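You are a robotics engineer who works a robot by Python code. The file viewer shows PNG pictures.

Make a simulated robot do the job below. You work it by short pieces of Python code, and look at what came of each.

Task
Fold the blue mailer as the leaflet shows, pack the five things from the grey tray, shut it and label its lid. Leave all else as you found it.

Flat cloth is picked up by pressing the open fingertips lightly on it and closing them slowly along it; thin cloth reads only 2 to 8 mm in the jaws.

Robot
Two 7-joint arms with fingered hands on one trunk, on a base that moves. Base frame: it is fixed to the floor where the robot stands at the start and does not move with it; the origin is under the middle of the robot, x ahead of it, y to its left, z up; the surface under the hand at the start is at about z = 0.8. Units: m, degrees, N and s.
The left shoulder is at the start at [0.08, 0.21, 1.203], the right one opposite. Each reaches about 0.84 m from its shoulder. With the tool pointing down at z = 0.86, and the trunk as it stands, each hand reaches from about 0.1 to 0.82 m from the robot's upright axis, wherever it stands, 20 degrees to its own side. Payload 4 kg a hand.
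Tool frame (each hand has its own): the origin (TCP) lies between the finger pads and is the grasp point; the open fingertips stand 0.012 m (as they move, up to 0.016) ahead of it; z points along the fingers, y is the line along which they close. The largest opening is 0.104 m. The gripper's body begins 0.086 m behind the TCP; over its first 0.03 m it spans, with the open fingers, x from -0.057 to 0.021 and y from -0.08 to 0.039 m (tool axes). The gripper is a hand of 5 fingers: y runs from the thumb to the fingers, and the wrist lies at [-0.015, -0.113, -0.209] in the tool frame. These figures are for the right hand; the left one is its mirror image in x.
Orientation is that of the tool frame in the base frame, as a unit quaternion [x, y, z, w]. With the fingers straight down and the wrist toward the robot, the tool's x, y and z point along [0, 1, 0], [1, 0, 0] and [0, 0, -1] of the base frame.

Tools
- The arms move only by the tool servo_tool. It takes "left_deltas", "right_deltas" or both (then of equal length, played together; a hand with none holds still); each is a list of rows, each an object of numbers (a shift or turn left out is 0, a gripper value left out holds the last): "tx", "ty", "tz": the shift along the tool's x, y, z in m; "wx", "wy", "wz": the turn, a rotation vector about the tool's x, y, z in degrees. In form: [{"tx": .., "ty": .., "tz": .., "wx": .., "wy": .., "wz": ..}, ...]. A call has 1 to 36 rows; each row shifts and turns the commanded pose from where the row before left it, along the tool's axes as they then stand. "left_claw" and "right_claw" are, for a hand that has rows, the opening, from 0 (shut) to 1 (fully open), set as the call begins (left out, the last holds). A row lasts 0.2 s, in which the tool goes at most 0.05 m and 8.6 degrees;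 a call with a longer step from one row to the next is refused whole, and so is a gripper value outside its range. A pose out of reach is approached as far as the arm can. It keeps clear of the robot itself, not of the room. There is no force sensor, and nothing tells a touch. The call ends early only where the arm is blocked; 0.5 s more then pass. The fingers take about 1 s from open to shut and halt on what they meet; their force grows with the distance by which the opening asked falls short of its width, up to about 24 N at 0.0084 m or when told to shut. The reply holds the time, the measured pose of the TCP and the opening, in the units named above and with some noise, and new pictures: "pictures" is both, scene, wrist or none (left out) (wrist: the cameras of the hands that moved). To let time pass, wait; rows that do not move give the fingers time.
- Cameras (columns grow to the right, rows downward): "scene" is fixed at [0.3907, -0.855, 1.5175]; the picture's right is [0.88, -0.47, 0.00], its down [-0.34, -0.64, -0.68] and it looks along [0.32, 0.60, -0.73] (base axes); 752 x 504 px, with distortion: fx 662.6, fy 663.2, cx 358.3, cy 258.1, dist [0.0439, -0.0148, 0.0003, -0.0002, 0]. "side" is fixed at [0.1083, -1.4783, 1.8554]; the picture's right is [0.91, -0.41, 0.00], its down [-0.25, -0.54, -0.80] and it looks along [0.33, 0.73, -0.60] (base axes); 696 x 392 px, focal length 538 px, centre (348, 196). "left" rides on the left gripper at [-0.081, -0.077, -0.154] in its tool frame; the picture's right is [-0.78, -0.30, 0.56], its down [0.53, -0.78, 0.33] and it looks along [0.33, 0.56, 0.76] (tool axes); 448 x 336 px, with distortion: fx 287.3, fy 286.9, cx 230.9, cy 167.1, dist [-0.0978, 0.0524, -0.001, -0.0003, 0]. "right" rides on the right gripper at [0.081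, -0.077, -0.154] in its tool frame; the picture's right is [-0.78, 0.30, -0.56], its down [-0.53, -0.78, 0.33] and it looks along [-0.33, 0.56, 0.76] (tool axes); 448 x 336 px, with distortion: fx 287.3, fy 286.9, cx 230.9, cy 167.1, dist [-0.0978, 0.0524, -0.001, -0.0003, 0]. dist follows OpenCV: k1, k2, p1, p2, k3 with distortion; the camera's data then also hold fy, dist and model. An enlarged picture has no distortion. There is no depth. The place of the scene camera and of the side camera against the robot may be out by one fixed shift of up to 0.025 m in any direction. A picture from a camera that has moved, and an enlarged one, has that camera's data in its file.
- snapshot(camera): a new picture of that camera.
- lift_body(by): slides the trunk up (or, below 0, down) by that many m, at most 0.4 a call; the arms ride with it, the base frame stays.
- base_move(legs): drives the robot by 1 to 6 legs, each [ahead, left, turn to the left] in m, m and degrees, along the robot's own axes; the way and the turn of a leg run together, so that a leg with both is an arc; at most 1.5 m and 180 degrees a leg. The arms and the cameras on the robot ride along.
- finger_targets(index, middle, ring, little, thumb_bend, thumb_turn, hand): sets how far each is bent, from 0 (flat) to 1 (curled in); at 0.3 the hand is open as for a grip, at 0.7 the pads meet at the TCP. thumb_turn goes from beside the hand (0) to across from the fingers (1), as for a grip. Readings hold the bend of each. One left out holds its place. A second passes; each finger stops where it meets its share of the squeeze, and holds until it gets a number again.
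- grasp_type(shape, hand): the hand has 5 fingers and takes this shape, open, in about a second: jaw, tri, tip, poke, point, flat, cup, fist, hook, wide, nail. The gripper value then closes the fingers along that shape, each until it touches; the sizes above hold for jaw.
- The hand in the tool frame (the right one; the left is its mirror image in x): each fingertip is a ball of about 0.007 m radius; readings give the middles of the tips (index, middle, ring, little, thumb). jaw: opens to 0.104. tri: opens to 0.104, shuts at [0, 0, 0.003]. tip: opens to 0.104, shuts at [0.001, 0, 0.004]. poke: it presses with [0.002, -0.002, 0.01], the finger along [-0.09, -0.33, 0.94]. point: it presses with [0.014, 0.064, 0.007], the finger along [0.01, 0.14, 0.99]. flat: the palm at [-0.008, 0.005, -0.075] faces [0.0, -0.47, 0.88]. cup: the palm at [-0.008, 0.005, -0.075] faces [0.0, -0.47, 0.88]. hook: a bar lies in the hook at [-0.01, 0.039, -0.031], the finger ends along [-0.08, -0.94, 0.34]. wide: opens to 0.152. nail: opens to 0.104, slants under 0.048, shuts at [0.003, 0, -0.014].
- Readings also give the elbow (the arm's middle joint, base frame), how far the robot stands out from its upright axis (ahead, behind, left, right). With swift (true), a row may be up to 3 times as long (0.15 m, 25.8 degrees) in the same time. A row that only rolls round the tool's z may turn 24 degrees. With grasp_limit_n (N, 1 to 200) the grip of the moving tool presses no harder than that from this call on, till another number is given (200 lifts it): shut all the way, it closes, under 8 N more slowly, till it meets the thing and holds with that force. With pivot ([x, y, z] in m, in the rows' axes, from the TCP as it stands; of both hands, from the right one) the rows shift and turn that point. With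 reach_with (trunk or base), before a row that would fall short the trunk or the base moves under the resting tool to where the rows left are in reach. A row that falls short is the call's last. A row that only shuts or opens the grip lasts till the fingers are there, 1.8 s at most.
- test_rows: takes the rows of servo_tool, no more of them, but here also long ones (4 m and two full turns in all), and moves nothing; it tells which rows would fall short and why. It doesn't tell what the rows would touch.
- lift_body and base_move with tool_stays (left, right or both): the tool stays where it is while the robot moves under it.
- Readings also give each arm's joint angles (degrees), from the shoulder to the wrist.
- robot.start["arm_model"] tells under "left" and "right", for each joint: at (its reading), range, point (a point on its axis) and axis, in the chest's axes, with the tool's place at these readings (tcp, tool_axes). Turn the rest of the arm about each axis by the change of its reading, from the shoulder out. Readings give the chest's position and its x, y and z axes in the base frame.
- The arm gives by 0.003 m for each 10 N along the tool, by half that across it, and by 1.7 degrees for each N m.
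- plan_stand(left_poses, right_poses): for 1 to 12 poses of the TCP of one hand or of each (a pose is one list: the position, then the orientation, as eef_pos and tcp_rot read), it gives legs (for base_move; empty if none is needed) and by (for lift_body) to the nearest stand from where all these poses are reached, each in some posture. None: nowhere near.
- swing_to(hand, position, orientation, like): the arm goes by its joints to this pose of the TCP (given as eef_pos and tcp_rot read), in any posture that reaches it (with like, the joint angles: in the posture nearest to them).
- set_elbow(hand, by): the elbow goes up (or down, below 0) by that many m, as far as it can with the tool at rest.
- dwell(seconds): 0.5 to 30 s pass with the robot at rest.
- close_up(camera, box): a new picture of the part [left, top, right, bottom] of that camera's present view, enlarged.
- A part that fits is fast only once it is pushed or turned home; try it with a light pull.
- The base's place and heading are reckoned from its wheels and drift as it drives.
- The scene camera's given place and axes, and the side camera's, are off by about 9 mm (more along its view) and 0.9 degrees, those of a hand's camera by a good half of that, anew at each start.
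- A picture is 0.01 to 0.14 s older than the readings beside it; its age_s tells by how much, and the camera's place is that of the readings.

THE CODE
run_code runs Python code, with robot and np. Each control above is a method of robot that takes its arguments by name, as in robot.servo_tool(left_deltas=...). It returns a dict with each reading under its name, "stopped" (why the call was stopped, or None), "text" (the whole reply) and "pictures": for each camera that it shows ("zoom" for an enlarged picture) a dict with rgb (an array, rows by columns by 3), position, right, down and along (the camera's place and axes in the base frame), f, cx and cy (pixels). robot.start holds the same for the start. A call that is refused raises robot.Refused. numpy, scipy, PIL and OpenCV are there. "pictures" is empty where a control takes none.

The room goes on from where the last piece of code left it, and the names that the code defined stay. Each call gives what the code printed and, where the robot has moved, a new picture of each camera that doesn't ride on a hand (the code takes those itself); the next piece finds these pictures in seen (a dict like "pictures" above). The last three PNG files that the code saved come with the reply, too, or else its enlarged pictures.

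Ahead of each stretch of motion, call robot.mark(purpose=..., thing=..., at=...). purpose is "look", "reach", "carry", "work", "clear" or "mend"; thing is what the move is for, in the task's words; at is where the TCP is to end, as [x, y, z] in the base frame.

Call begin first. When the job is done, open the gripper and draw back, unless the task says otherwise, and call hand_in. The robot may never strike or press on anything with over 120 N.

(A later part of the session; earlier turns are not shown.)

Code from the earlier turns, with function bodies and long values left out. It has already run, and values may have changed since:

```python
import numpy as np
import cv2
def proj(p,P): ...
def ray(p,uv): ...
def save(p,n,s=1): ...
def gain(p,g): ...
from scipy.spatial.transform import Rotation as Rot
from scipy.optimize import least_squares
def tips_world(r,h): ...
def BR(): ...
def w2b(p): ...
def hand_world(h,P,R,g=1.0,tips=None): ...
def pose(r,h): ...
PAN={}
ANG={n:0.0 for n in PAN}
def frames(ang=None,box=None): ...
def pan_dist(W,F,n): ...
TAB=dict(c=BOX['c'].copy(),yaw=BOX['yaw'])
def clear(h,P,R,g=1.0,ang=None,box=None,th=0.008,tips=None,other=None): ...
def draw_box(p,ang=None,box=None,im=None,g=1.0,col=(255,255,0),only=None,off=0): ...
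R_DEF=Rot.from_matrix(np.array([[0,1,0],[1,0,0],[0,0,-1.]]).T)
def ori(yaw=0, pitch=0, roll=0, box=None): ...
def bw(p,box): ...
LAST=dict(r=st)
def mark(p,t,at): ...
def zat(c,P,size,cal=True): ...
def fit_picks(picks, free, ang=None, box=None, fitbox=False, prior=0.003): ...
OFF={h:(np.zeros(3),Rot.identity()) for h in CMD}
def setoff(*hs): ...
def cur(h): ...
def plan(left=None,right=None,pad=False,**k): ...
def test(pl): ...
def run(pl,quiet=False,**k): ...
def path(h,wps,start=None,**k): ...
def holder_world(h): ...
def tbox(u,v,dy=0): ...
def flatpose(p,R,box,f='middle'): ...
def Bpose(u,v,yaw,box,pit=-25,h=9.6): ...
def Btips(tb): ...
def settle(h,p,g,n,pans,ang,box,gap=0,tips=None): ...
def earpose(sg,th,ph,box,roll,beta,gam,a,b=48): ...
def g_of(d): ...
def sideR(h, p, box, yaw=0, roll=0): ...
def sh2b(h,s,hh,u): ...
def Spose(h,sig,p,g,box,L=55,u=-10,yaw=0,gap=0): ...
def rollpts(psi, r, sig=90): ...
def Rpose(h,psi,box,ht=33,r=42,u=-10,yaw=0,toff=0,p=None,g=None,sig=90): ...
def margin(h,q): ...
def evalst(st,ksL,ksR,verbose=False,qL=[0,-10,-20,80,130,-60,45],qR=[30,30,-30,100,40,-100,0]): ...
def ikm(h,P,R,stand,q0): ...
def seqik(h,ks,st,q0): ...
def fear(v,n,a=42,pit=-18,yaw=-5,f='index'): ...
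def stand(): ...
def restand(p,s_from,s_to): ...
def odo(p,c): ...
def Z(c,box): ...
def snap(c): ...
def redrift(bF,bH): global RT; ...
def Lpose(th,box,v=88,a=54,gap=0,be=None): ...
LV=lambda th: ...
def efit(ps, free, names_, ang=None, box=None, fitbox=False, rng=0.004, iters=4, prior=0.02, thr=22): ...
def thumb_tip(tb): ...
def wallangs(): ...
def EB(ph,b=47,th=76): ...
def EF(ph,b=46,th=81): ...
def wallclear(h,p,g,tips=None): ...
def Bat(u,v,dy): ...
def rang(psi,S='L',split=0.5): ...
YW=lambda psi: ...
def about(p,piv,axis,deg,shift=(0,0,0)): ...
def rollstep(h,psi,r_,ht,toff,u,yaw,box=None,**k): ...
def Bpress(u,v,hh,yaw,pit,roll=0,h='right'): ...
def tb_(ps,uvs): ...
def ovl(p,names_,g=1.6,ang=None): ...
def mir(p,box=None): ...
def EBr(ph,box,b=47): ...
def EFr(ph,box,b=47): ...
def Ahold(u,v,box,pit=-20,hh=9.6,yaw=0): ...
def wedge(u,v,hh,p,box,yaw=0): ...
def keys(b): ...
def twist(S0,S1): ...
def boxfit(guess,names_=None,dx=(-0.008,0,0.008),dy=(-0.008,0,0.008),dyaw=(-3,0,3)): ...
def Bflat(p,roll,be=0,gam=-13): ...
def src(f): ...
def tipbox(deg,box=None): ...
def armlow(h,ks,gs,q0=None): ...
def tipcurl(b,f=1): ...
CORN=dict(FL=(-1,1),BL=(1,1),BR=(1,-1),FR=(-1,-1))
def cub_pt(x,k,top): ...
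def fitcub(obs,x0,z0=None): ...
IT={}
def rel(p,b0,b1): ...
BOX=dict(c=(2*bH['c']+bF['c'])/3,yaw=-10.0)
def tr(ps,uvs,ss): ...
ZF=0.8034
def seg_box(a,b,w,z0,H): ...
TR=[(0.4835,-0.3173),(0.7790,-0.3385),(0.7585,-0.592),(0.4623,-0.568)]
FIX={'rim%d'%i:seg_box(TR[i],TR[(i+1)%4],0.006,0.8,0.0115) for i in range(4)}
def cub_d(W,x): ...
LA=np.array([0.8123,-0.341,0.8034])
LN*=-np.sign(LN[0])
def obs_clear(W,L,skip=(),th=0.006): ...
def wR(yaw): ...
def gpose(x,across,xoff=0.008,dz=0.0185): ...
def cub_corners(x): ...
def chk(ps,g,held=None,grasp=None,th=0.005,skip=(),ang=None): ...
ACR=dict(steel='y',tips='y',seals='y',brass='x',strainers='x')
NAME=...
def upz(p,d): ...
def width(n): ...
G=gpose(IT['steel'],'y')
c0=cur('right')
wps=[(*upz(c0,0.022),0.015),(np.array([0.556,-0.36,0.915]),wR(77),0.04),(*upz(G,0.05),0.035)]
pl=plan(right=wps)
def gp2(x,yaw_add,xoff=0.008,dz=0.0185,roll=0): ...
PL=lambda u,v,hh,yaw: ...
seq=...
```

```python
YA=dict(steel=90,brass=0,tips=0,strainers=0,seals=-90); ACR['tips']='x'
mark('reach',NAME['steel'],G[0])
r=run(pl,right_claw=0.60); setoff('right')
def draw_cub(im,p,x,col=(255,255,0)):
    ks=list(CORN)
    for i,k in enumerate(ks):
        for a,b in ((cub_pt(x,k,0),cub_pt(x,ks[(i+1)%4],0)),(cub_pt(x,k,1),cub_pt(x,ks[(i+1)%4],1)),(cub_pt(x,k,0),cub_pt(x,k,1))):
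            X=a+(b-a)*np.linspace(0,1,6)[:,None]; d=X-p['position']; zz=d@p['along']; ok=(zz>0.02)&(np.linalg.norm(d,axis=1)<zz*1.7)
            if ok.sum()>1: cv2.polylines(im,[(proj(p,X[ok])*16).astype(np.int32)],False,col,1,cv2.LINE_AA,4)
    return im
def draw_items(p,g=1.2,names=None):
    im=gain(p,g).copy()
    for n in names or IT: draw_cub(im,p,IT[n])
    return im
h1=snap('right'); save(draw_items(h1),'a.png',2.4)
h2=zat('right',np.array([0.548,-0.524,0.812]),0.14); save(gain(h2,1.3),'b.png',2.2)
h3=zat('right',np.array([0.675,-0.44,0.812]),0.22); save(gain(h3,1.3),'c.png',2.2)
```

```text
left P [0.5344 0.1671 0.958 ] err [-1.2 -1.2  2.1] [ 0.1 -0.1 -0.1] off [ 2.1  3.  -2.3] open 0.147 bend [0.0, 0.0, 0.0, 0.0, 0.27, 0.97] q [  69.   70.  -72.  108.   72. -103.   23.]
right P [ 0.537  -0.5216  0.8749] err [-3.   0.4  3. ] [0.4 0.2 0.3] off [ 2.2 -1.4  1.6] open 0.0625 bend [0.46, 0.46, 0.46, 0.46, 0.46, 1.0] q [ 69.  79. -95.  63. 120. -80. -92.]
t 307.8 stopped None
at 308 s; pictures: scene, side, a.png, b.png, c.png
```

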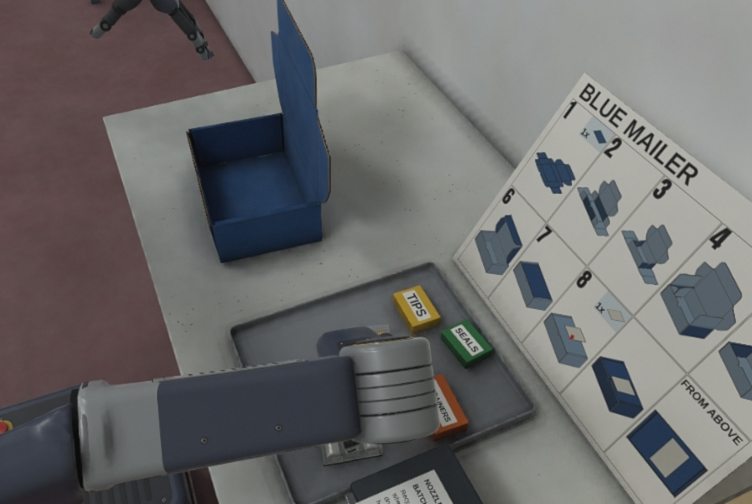

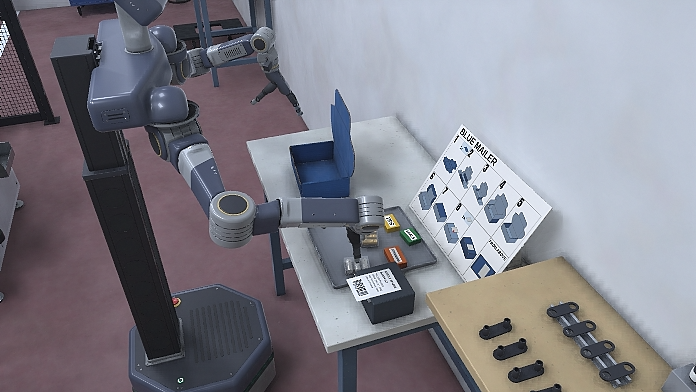

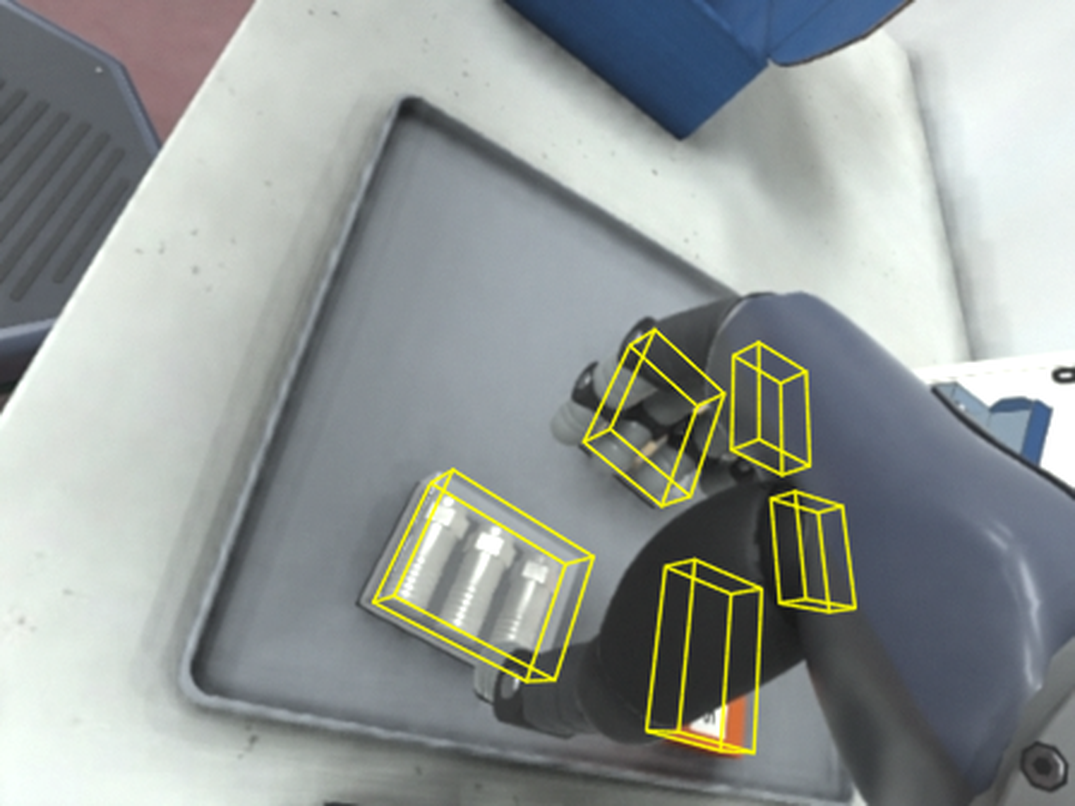

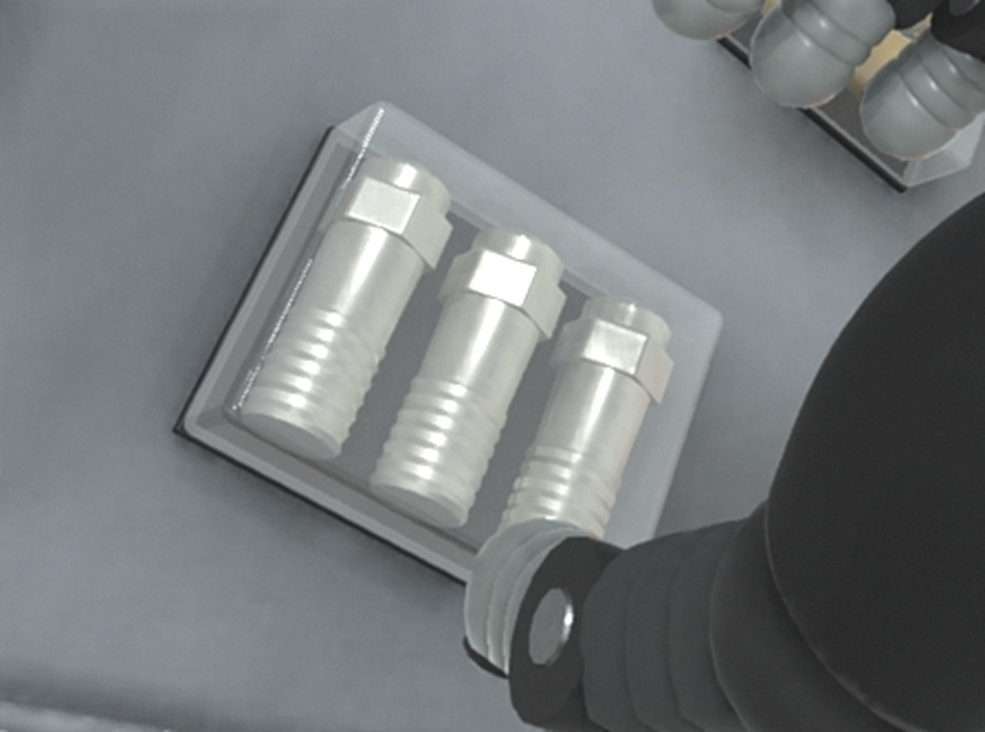

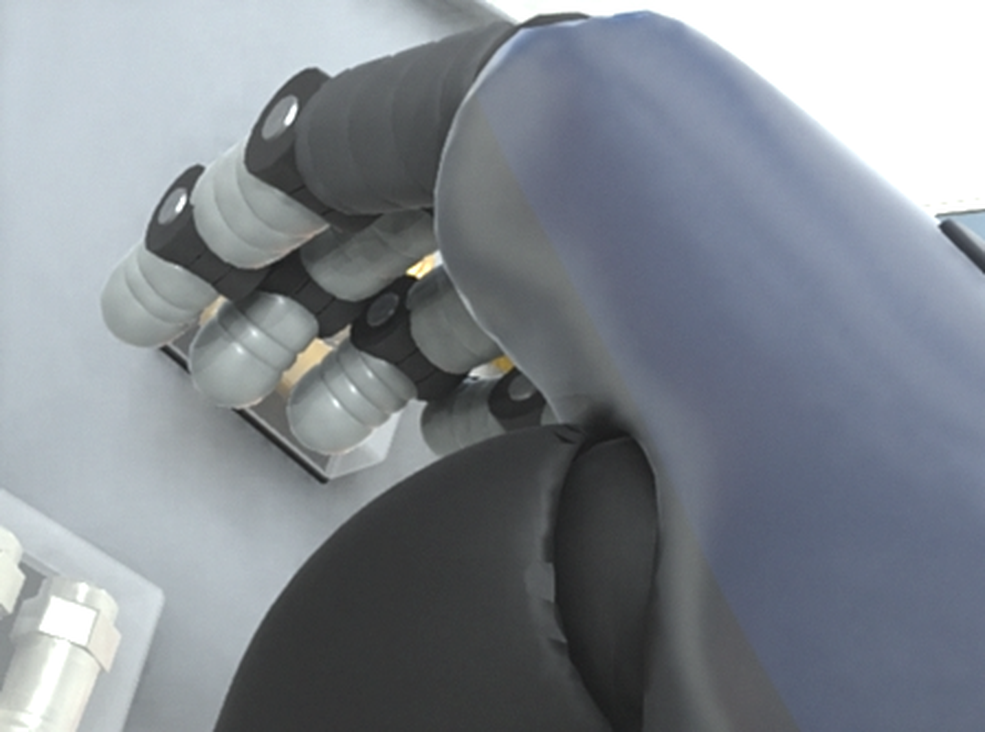

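```python
def fitpos(obs,x0,free=(0,1,2)):
    def un(y):
        x=x0.copy(); x[list(free)]=y; return x
    def f(y):
        x=un(y); r=[]
        for p,sc,k,top,uv in obs:
            d=ray(p,np.array(uv,float)/sc)[0]; e=cub_pt(x,k,top)-p['position']; r+=list((e-d*(e@d))*1000)
        return r
    o=least_squares(f,x0[list(free)]); x=un(o.x); print(np.round((x-x0)*[1000,1000,1,1000,1000,1000,1000],1),'rms',round(float(np.sqrt(np.mean(o.fun**2))),2)); return x
ob=[(h2,2.2,'FR',0,(173,431)),(h2,2.2,'FL',0,(329,127)),(h2,2.2,'FL',1,(383,97)),(h2,2.2,'BL',1,(726,312))]
xs=fitpos(ob,IT['steel']); _=fitpos(ob,IT['steel'],(0,1,2,6))
_=fitpos([(h2,2.2,'FR',0,(903,192))],IT['brass'],(0,1))
print(proj(h3,tips_world(LAST['r'],'right'))*2.2)
fb1=zat('scene',bw([0,0,50],BOX),0.40); fb2=zat('side',bw([0,0,70],BOX),0.48)
save(gain(fb1,2),'a.png',1.5); save(gain(fb2,1.5),'b.png',1.6)
```

```text
[-5.1 -1.7 -0.4  0.   0.   0.   0. ] rms 0.25
[-5.6 -2.  -0.4  0.   0.   0.   1. ] rms 0.24
[ 42.  -21.8   0.    0.    0.    0.    0. ] rms 0.0
[[160.6629 292.6134]
 [240.156  355.8042]
 [339.9936 395.5178]
 [458.2358 410.5969]
 [ 12.8198 825.3987]]
at 308 s; pictures: a.png, b.png
```

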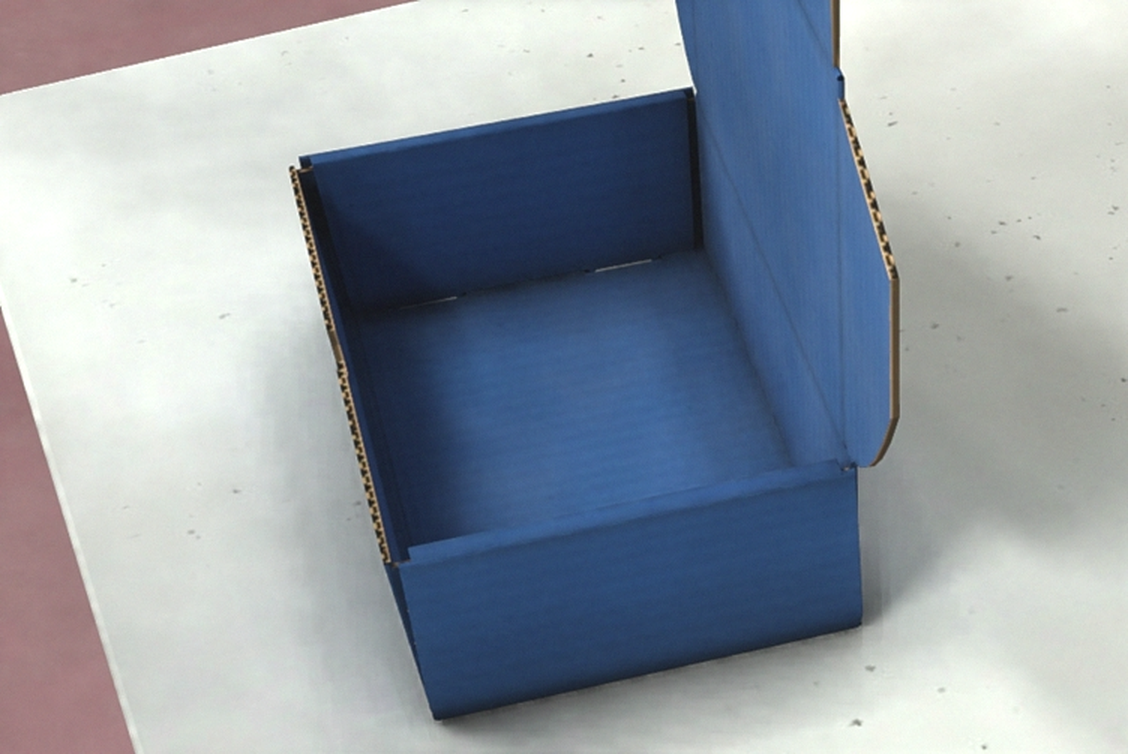

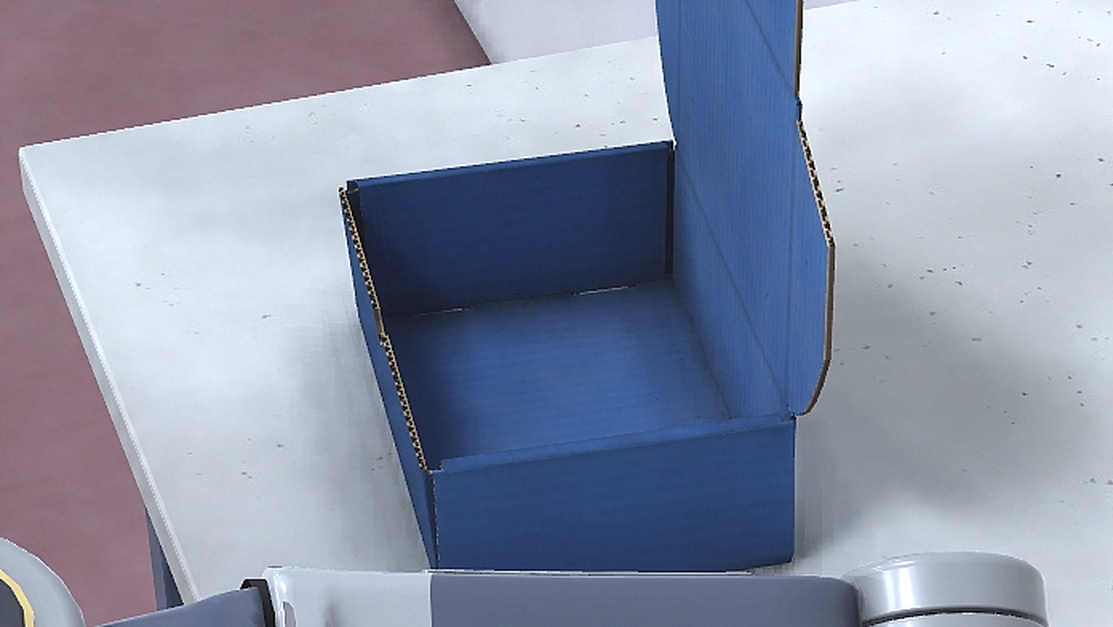

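```python
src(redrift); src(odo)
pk=[(fb1,np.array([434,717])/1.5,'sideR',(-75.5,-115.5,-1),None),(fb1,np.array([862,624])/1.5,'sideR',(75.5,-115.5,-1),None),(fb1,np.array([857,467])/1.5,'sideR',(75.5,-186.5,-0.5),None),(fb1,np.array([399,566])/1.5,'sideR',(-75.5,-186.5,-0.5),None),
(fb1,np.array([300,156])/1.5,'sideL',(-75.5,187,-1),None),(fb1,np.array([693,87])/1.5,'sideL',(75.5,187,-1),None),
(fb2,np.array([347,181])/1.6,'sideL',(-75.5,187,-1),None),(fb2,np.array([672,140])/1.6,'sideL',(75.5,187,-1),None),(fb2,np.array([794,416])/1.6,'sideR',(75.5,-186.5,-0.5),None),(fb2,np.array([433,471])/1.6,'sideR',(-75.5,-186.5,-0.5),None),
(fb1,np.array([293,168])/1.5,'front',(-145,112,0),None),(fb1,np.array([387,561])/1.5,'front',(-145,-112,0),None),(fb2,np.array([342,189])/1.6,'front',(-145,112,0),None),(fb2,np.array([425,468])/1.6,'front',(-145,-112,0),None),
(fb1,np.array([894,276])/1.5,'dustR',(262,-167,0),None),(fb2,np.array([832,245])/1.6,'dustR',(262,-167,0),None),(fb1,np.array([843,101])/1.5,'dustR',(284,-104,0),None),(fb2,np.array([801,122])/1.6,'dustR',(284,-104,0),None)]
aF,bF=fit_picks(pk,['front','lid','dustR'],fitbox=True)
save(draw_box(fb1,aF,bF,g=2),'a.png',1.5)
```

```text
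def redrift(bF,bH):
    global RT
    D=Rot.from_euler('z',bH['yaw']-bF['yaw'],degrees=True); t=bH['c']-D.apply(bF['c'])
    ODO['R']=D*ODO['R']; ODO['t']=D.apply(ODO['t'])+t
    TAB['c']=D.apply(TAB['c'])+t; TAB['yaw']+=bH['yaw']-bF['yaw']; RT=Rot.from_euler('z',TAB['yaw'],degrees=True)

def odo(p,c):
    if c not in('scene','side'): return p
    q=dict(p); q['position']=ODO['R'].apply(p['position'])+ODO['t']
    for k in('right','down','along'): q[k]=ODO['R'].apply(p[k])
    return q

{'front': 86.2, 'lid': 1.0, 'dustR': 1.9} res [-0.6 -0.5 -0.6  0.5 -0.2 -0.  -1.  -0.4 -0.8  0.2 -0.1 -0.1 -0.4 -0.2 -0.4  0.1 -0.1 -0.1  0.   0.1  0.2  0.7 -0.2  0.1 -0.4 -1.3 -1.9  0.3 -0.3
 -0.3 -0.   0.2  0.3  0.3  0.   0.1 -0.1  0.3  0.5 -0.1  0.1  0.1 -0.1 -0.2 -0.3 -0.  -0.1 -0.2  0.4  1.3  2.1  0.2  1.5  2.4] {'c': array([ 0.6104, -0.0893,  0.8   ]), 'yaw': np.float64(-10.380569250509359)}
at 308 s; pictures: a.png
```

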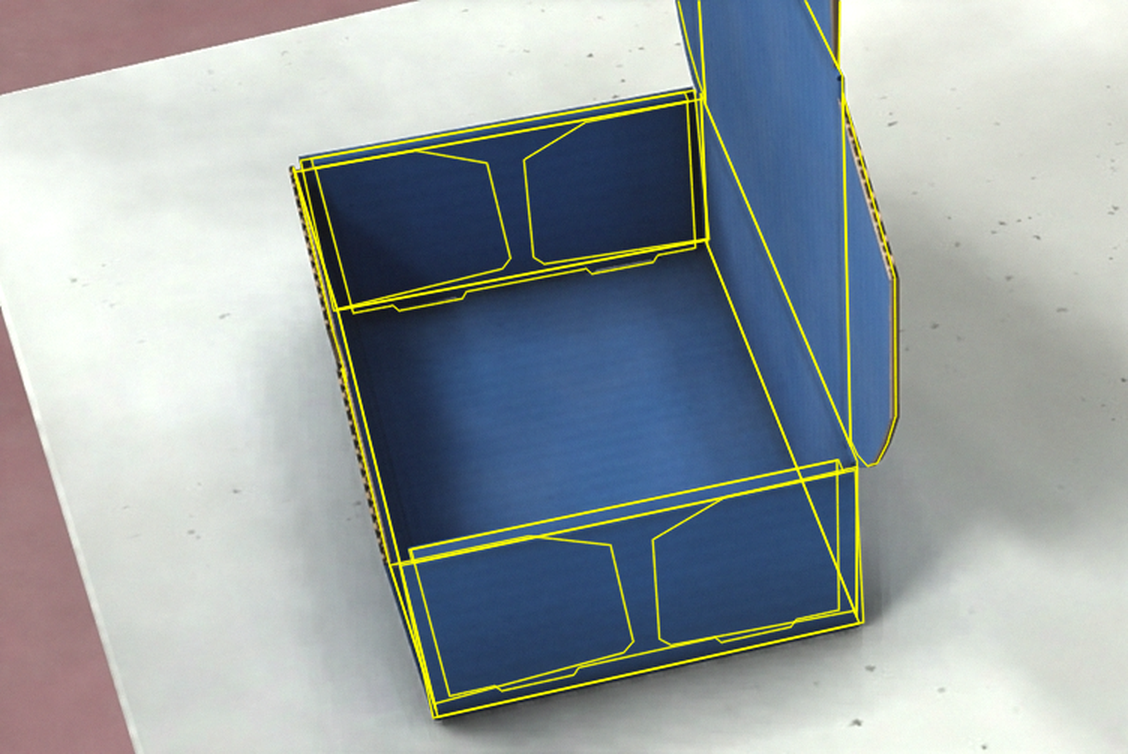

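```python
SH=np.array([-0.0042,-0.0021,0])
redrift(dict(c=np.zeros(3),yaw=0),dict(c=SH,yaw=0))
for d in (IT,FIX):
    for n in d: d[n][:2]+=SH[:2]
LA=LA+SH; IT['steel']=xs.copy()
BOX=dict(c=bF['c']+SH,yaw=bF['yaw']); ANG.update(front=86.2,lid=1.0)
G=gp2(IT['steel'],90); G=(G[0]+G[1].apply([0,0.0015,0]),G[1])
pl=plan(right=[(*upz(G,0.012),0.02),(*G,0.01)]); chk(pl['right'],0.6,skip=('steel',),th=0.003)
mark('reach',NAME['steel'],G[0])
r=run(pl,quiet=True); print(np.round((pose(r,'right')[0]-G[0])*1000,1))
r=run({'right':[cur('right')]},right_claw=0,grasp_limit_n=14)
h2=zat('right',G[0]-[0,0,0.008],0.14); save(draw_items(h2,1.3,['steel']),'a.png',2.2)
```

```text
[-2.3  0.3 -2.3]
left P [0.5345 0.1669 0.9579] err [-1.1 -1.4  2. ] [ 0.1 -0.1 -0.1] off [ 2.1  3.  -2.3] open 0.147 bend [0.0, 0.0, 0.0, 0.0, 0.27, 0.97] q [  69.   70.  -72.  108.   72. -103.   23.]
right P [ 0.533  -0.522   0.8196] err [-2.3  0.2 -2.3] [-0.2  0.  -0.1] off [-0.8 -1.   4.6] open 0.0435 bend [0.53, 0.53, 0.54, 0.58, 0.55, 1.0] q [ 69.  73. -97.  60. 117. -76. -96.]
t 311.1 stopped None
at 311 s; pictures: scene, side, a.png
```

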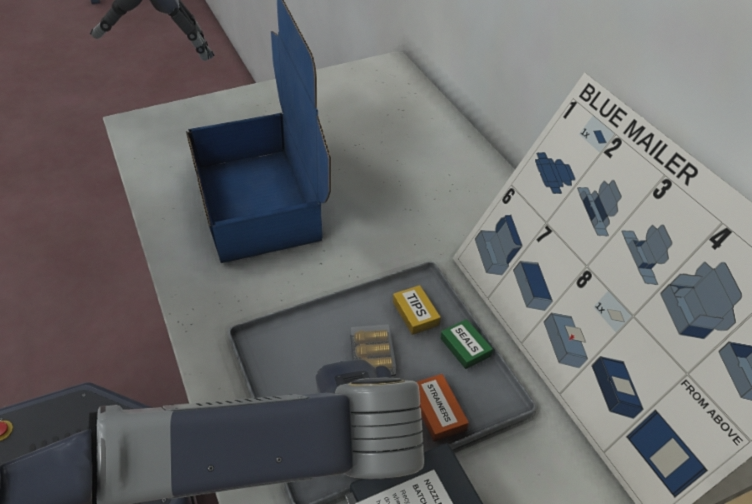

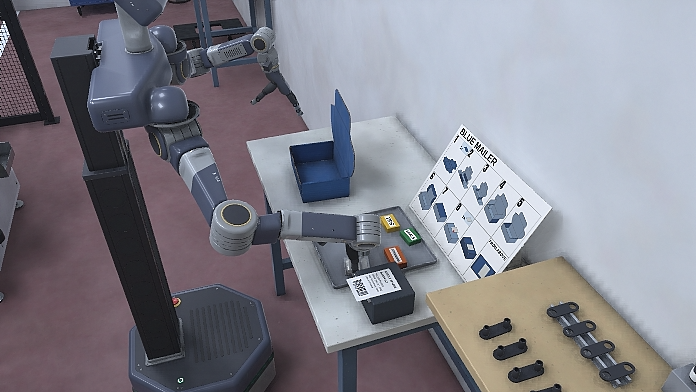

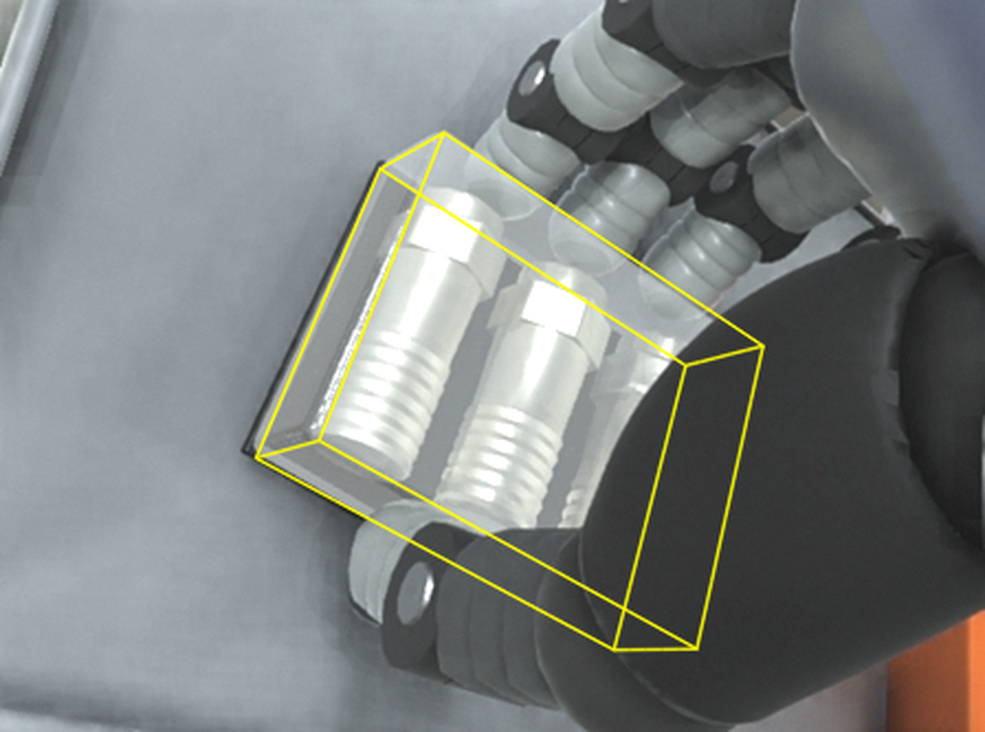

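```python
OFF['right']=(np.array([-0.001,-0.0008,0.0022]),OFF['right'][1])
def place_pose(n,grasp,u,v,hb,yaw=0):
    x=IT[n]; D=Rot.from_euler('z',BOX['yaw']+yaw-x[2],degrees=True); tgt=bw([u,v,hb],BOX)
    return tgt+D.apply(grasp[0]-[x[0],x[1],x[6]]),D*grasp[1]
def set_item(n,grasp,p):
    x=IT[n]; D=p[1]*grasp[1].inv(); c=p[0]+D.apply(np.array([x[0],x[1],x[6]])-grasp[0]); x[0],x[1],x[6]=c; x[2]+=np.degrees(D.as_rotvec()[2])
def flat_(p):
    y=p[1].apply([0,1,0]); return p[0],wR(np.degrees(np.arctan2(y[1],y[0])))
GR=flat_(pose(LAST['r'],'right'))
Pp=place_pose('steel',GR,10,30,2.3)
Rm=Pp[1]
wps=[(*upz(GR,0.03),0.018),(np.array([0.548,-0.40,0.905]),Rm,0.042),(bw([-6,-100,110],BOX),Rm,0.042),(*upz((Pp[0]+BR().apply([0,-0.008,0]),Rm),0.07),0.035),(*upz(Pp,0.012),0.022),(*Pp,0.008)]
pl=plan(right=wps); chk(pl['right'],0.45,held='steel',grasp=GR)
if test(pl):
    mark('carry',NAME['steel'],Pp[0]); r=run(pl)
    set_item('steel',GR,pose(r,'right')); print(np.round(w2b(IT['steel'][[0,1,6]])*1000,1))
    h1=snap('right'); save(draw_box(h1,im=draw_items(h1,1.3,['steel']),only=['front','innerL','back','base']),'a.png',2.2)
```

```text
17 ['base:middle_nail 3']
  18 ['base:middle_nail -2', 'TABLE:middle_nail -0', 'ITEM>base -0']
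test: 19 rows; every row is in reach
left P [0.534  0.1672 0.9571] err [-1.6 -1.1  1.2] [-0.  -0.2 -0. ] off [ 2.1  3.  -2.3] open 0.147 bend [0.0, 0.0, 0.0, 0.0, 0.27, 0.97] q [  69.   70.  -73.  108.   72. -103.   23.]
right P [ 0.6122 -0.0601  0.818 ] err [ 0.7  0.7 -0.5] [-0.2 -0.2 -0. ] off [-1.  -0.8  2.2] open 0.0431 bend [0.53, 0.53, 0.54, 0.58, 0.55, 1.0] q [  12.   74. -102.   67.  104.  -42.  -42.]
t 315.3 stopped None
[10.6 30.8  1.8]
at 315 s; pictures: scene, side, a.png
```

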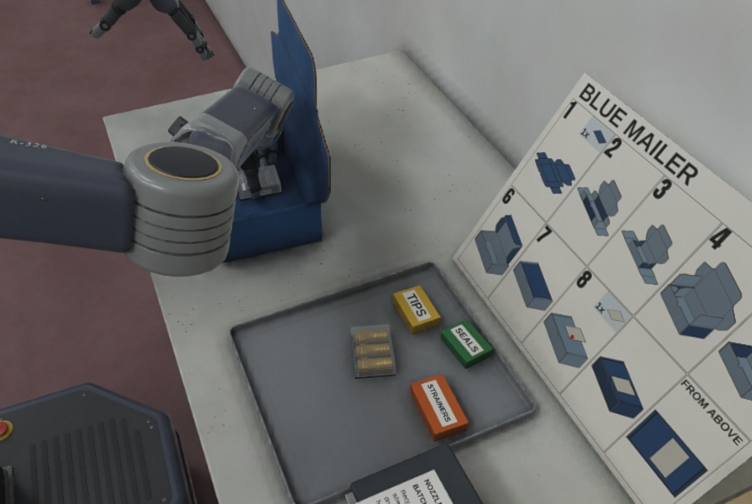

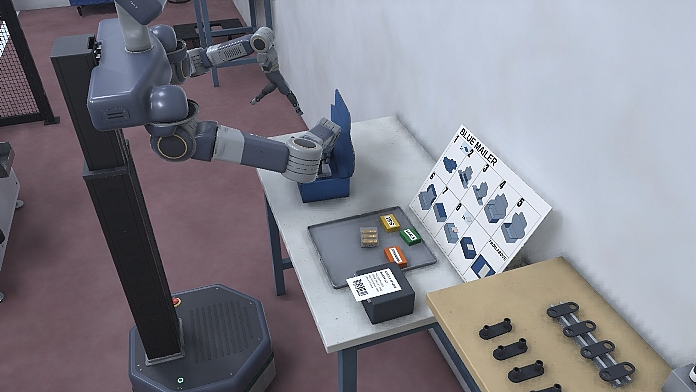

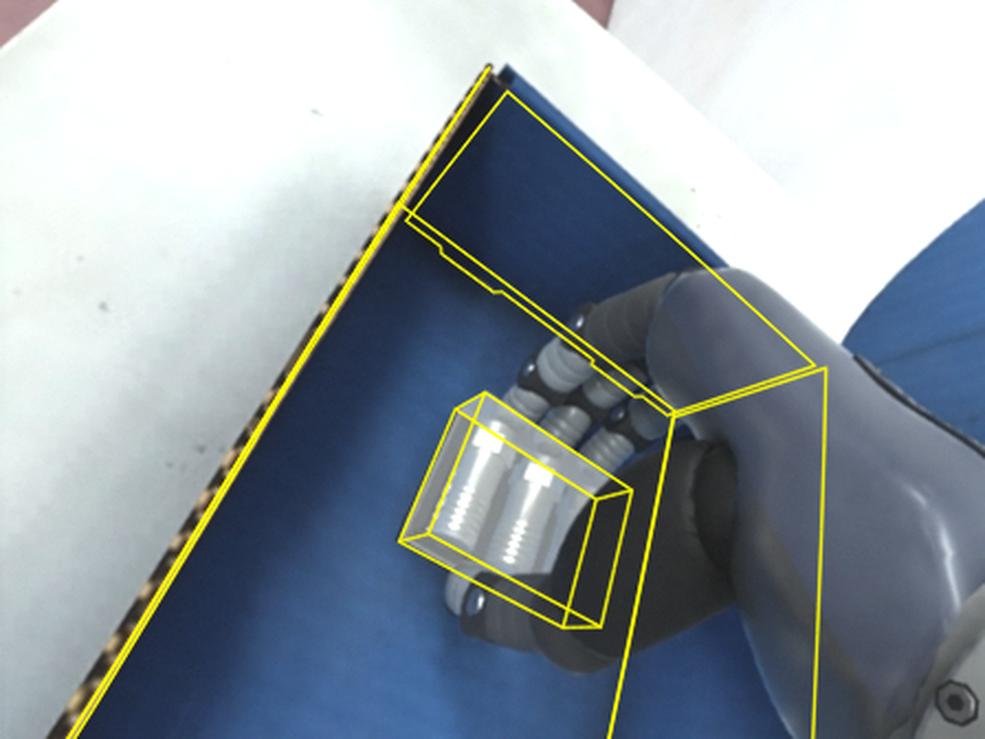

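```python
IT['steel'][6]=0.8025
def yw(p): y=p[1].apply([0,1,0]); return np.degrees(np.arctan2(y[1],y[0]))
c0=cur('right'); G=gp2(IT['brass'],0)
wps=[(*upz(c0,0.02),0.015),(bw([-8,20,95],BOX),wR(72),0.035),(bw([-25,-90,112],BOX),wR(38),0.042),(bw([-22,-230,100],BOX),wR(2),0.042),(*upz(G,0.05),0.04),(*upz(G,0.012),0.02),(*G,0.01)]
ps_=[c0]*2+path('right',wps,rstep=8.2); pl={'right':ps_}; print(len(ps_)); chk(ps_,0.62,th=0.005)
test(pl)
```

```text
23
  0 ['base:middle_nail -2', 'TABLE:middle_nail 0']
  22 ['TABLE:middle_nail 4']
test: 23 rows; every row is in reach
at 315 s; pictures: scene, side
```

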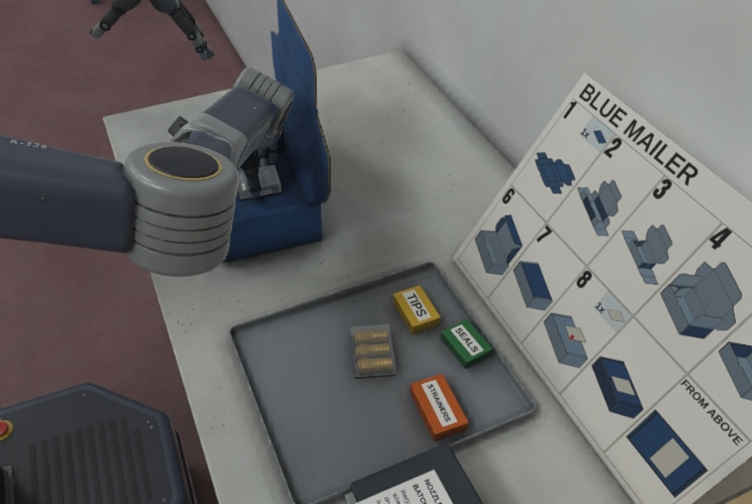

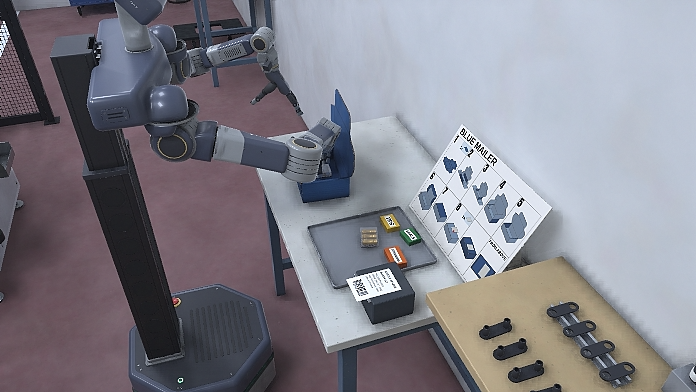

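```python
ps_[0]=upz(c0,0.001); ps_[1]=upz(c0,0.003)
mark('reach',NAME['brass'],G[0]); r=run({'right':ps_},right_claw=0.62)
h2=zat('right',G[0]-[0,0,0.008],0.16); save(draw_items(h2,1.3,['brass']),'a.png',2)
fb1=zat('scene',bw([0,0,50],BOX),0.40); save(draw_box(fb1,im=draw_items(fb1,2,['steel']),only=['front','innerL','sideR','back']),'b.png',1.2)
```

```text
left P [0.5343 0.1673 0.9563] err [-1.3 -1.   0.4] [ 0.1 -0.1 -0.1] off [ 2.1  3.  -2.3] open 0.147 bend [0.0, 0.0, 0.0, 0.0, 0.27, 0.97] q [  69.   71.  -72.  108.   72. -104.   23.]
right P [ 0.626  -0.429   0.8208] err [-0.5 -0.1 -1.1] [-0.2  0.  -0.1] off [-1.  -0.8  2.2] open 0.0643 bend [0.46, 0.45, 0.45, 0.46, 0.45, 1.0] q [  54.   84. -117.   92.   40.  -50.   82.]
t 320.4 stopped None
at 320 s; pictures: scene, side, a.png, b.png
```

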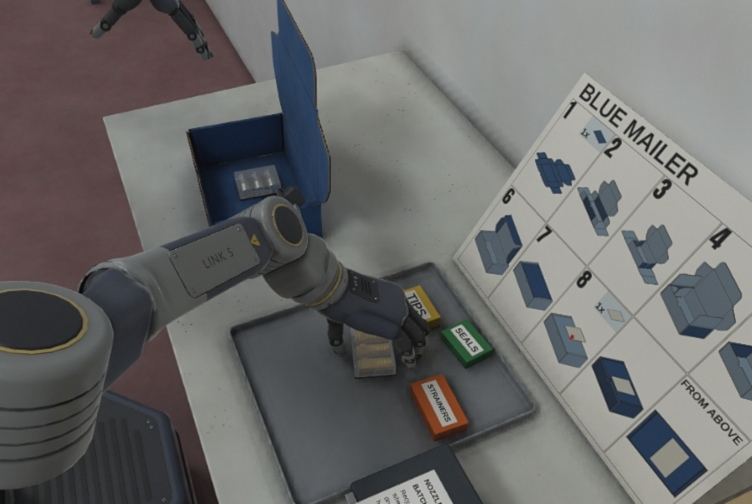

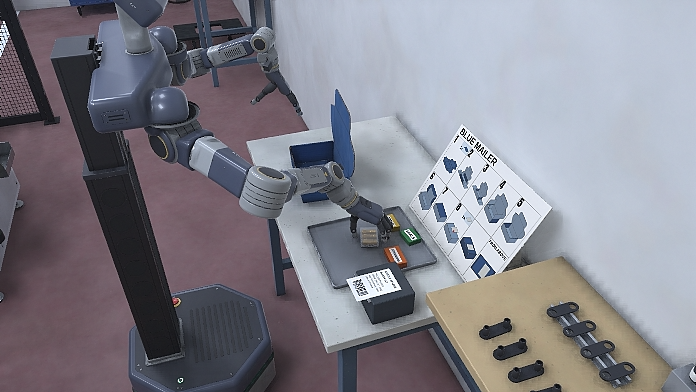

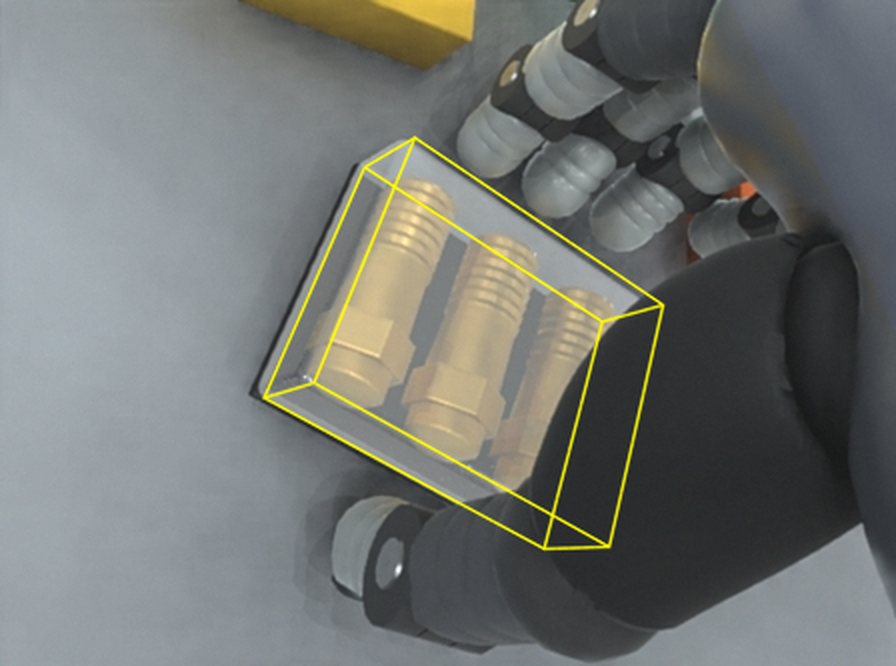

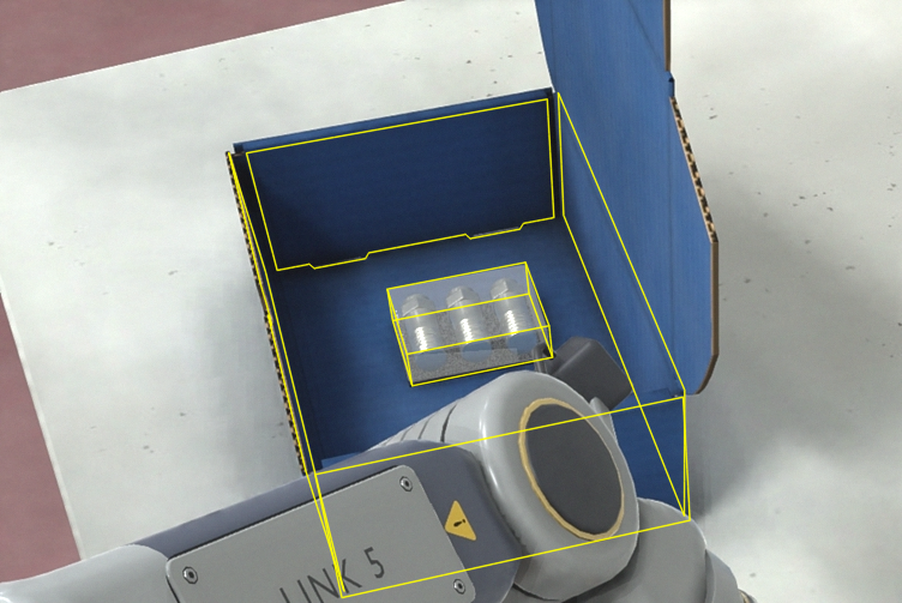

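```python
def grip(n):
    r=run({'right':[cur('right')]},right_claw=0,grasp_limit_n=14,quiet=True); print('opening',r['right_opening'],r['right_bend'])
    g=flat_(pose(r,'right')); x=IT[n]; ay=g[1].apply([0,1,0]); d=(g[0][:2]-x[:2])@ay[:2]; x[:2]+=d*ay[:2]; return g
def carry_plan(n,GR,u,v,hb,yaw=0,via=()):
    Pp=place_pose(n,GR,u,v,hb,yaw); Rm=Pp[1]; top=max(112,hb+45)
    wps=[(*upz(GR,0.03),0.018),*via,(bw([-14,-205,104],BOX),Rm,0.042),(bw([-8,-105,top],BOX),Rm,0.042),(np.r_[(Pp[0]+BR().apply([-0.005,-0.004,0]))[:2],0.8+(top-14)/1000],Rm,0.035),(*upz(Pp,0.012),0.022),(*Pp,0.008)]
    pl=plan(right=wps,rstep=8.2); chk(pl['right'],(width(n)-0.002)/0.104,held=n,grasp=GR); return pl,Pp
GR=grip('brass')
pl,Pp=carry_plan('brass',GR,3,-33,2.5)
ok=test(pl)
```

```text
opening 0.0447 [0.53, 0.53, 0.54, 0.57, 0.53, 1.0]
  15 ['base:middle_nail 5']
  16 ['base:middle_nail -1', 'TABLE:middle_nail 2', 'ITEM>base 0']
test: 17 rows; every row is in reach
at 322 s; pictures: scene, side
```

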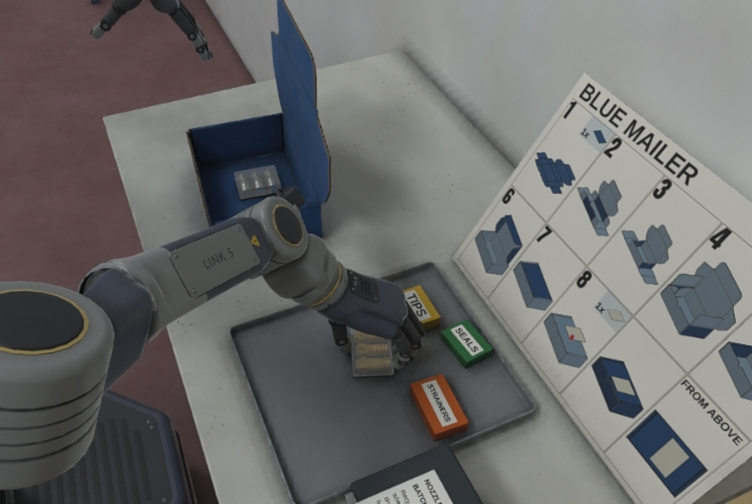

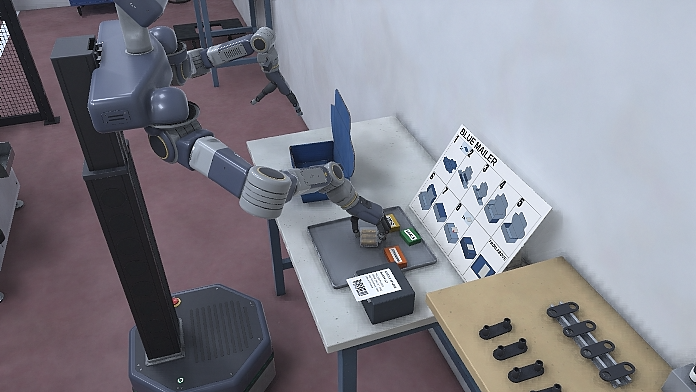

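```python
def do_carry(n,GR,pl,Pp,zb):
    mark('carry',NAME[n],Pp[0]); r=run(pl,quiet=True); print('err',np.round((pose(r,'right')[0]-Pp[0])*1000,1),'open',r['right_opening'],r['stopped'])
    set_item(n,GR,pose(r,'right')); print(n,np.round(w2b(IT[n][[0,1,6]])*1000,1)); IT[n][6]=zb
    h1=snap('right'); save(draw_box(h1,im=draw_items(h1,1.3,[k for k in IT if w2b(IT[k][[0,1,6]])[1]>-0.11]),only=['front','innerL','back','base']),'a.png',2.2)
def fetch_plan(n,G,g,via=(),skip=()):
    c0=cur('right'); b=w2b(c0[0])*1000; top=max(112,b[2]+45)
    wps=[(*upz(c0,0.022),0.015),(bw([b[0]-6,b[1]-4,top-14],BOX),c0[1],0.035),(bw([-14,-105,top],BOX),c0[1],0.042),(bw([-18,-205,104],BOX),c0[1],0.042),*via,(*upz(G,0.045),0.04),(*upz(G,0.012),0.02),(*G,0.01)]
    ps_=[upz(c0,0.001),upz(c0,0.003)]+path('right',wps,rstep=8.2); print(len(ps_)); chk(ps_,g,th=0.006,skip=skip); return {'right':ps_}
do_carry('brass',GR,pl,Pp,0.8025)
G=gp2(IT['tips'],0,0.003)
pl=fetch_plan('tips',G,0.55,via=[(np.array([0.625,-0.392,0.885]),G[1],0.042)])
test(pl)
```

```text
err [ 2.1  1.4 -0.8] open 0.043 None
brass [  4.8 -31.4   1.7]
19
  0 ['base:middle_nail 0', 'TABLE:middle_nail 3', 'brass:index 1']
  1 ['base:middle_nail 2', 'TABLE:middle_nail 5', 'brass:index 1']
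  2 ['brass:index 1']
  18 ['TABLE:middle_nail 3']
test: 19 rows; every row is in reach
at 326 s; pictures: scene, side, a.png
```

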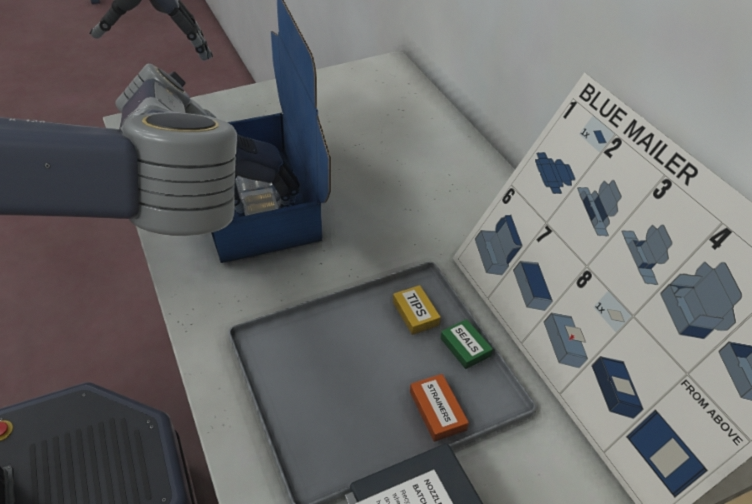

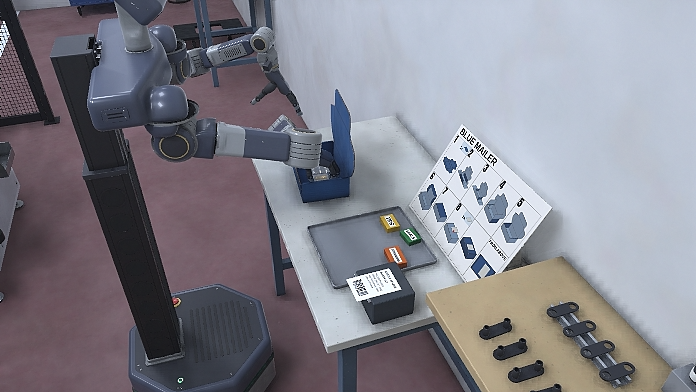

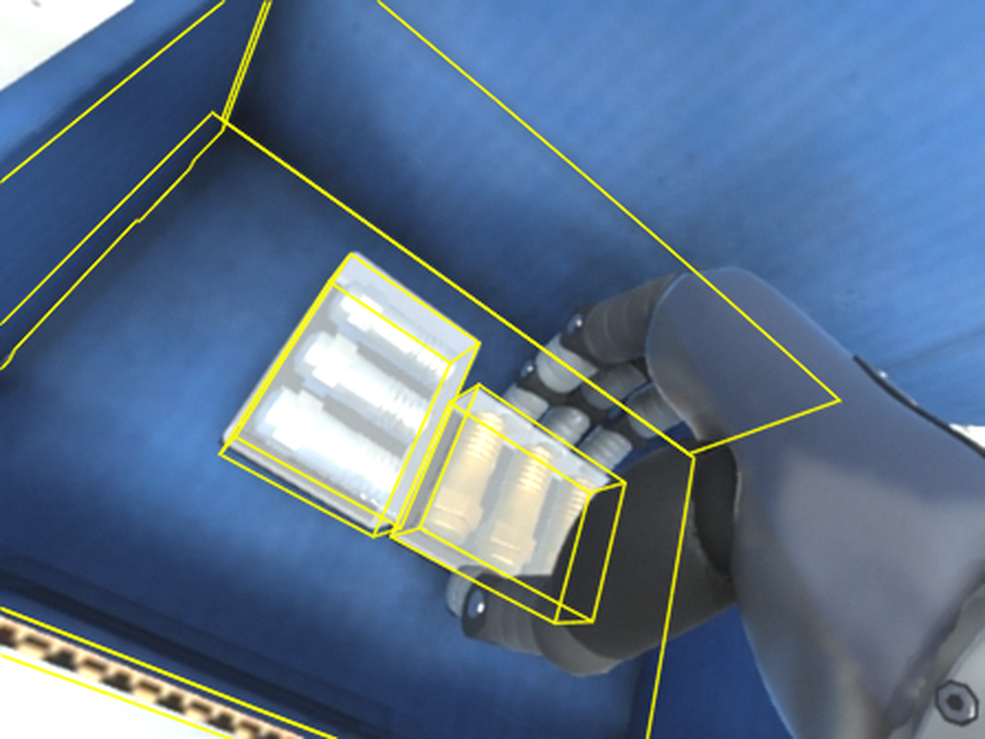

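```python
chk(pl['right'],0.59,th=0.005)
mark('reach',NAME['tips'],G[0]); r=run(pl,right_claw=0.59,quiet=True); print('err',np.round((pose(r,'right')[0]-G[0])*1000,1),r['stopped'])
h2=zat('right',G[0]-[0,0,0.008],0.18); save(draw_items(h2,1.3,['tips','seals']),'a.png',2)
fb1=zat('scene',bw([0,0,50],BOX),0.40); save(draw_box(fb1,im=draw_items(fb1,2,['steel','brass']),only=['front','innerL','sideR','back','dustR']),'b.png',1.2)
```

```text
0 ['base:middle_nail 0', 'TABLE:middle_nail 3', 'brass:index 3']
  1 ['base:middle_nail 2', 'TABLE:middle_nail 5', 'brass:index 3']
  2 ['brass:index 3']
  18 ['TABLE:middle_nail 3']
err [-1.3 -1.9 -0.8] None
at 330 s; pictures: scene, side, a.png, b.png
```

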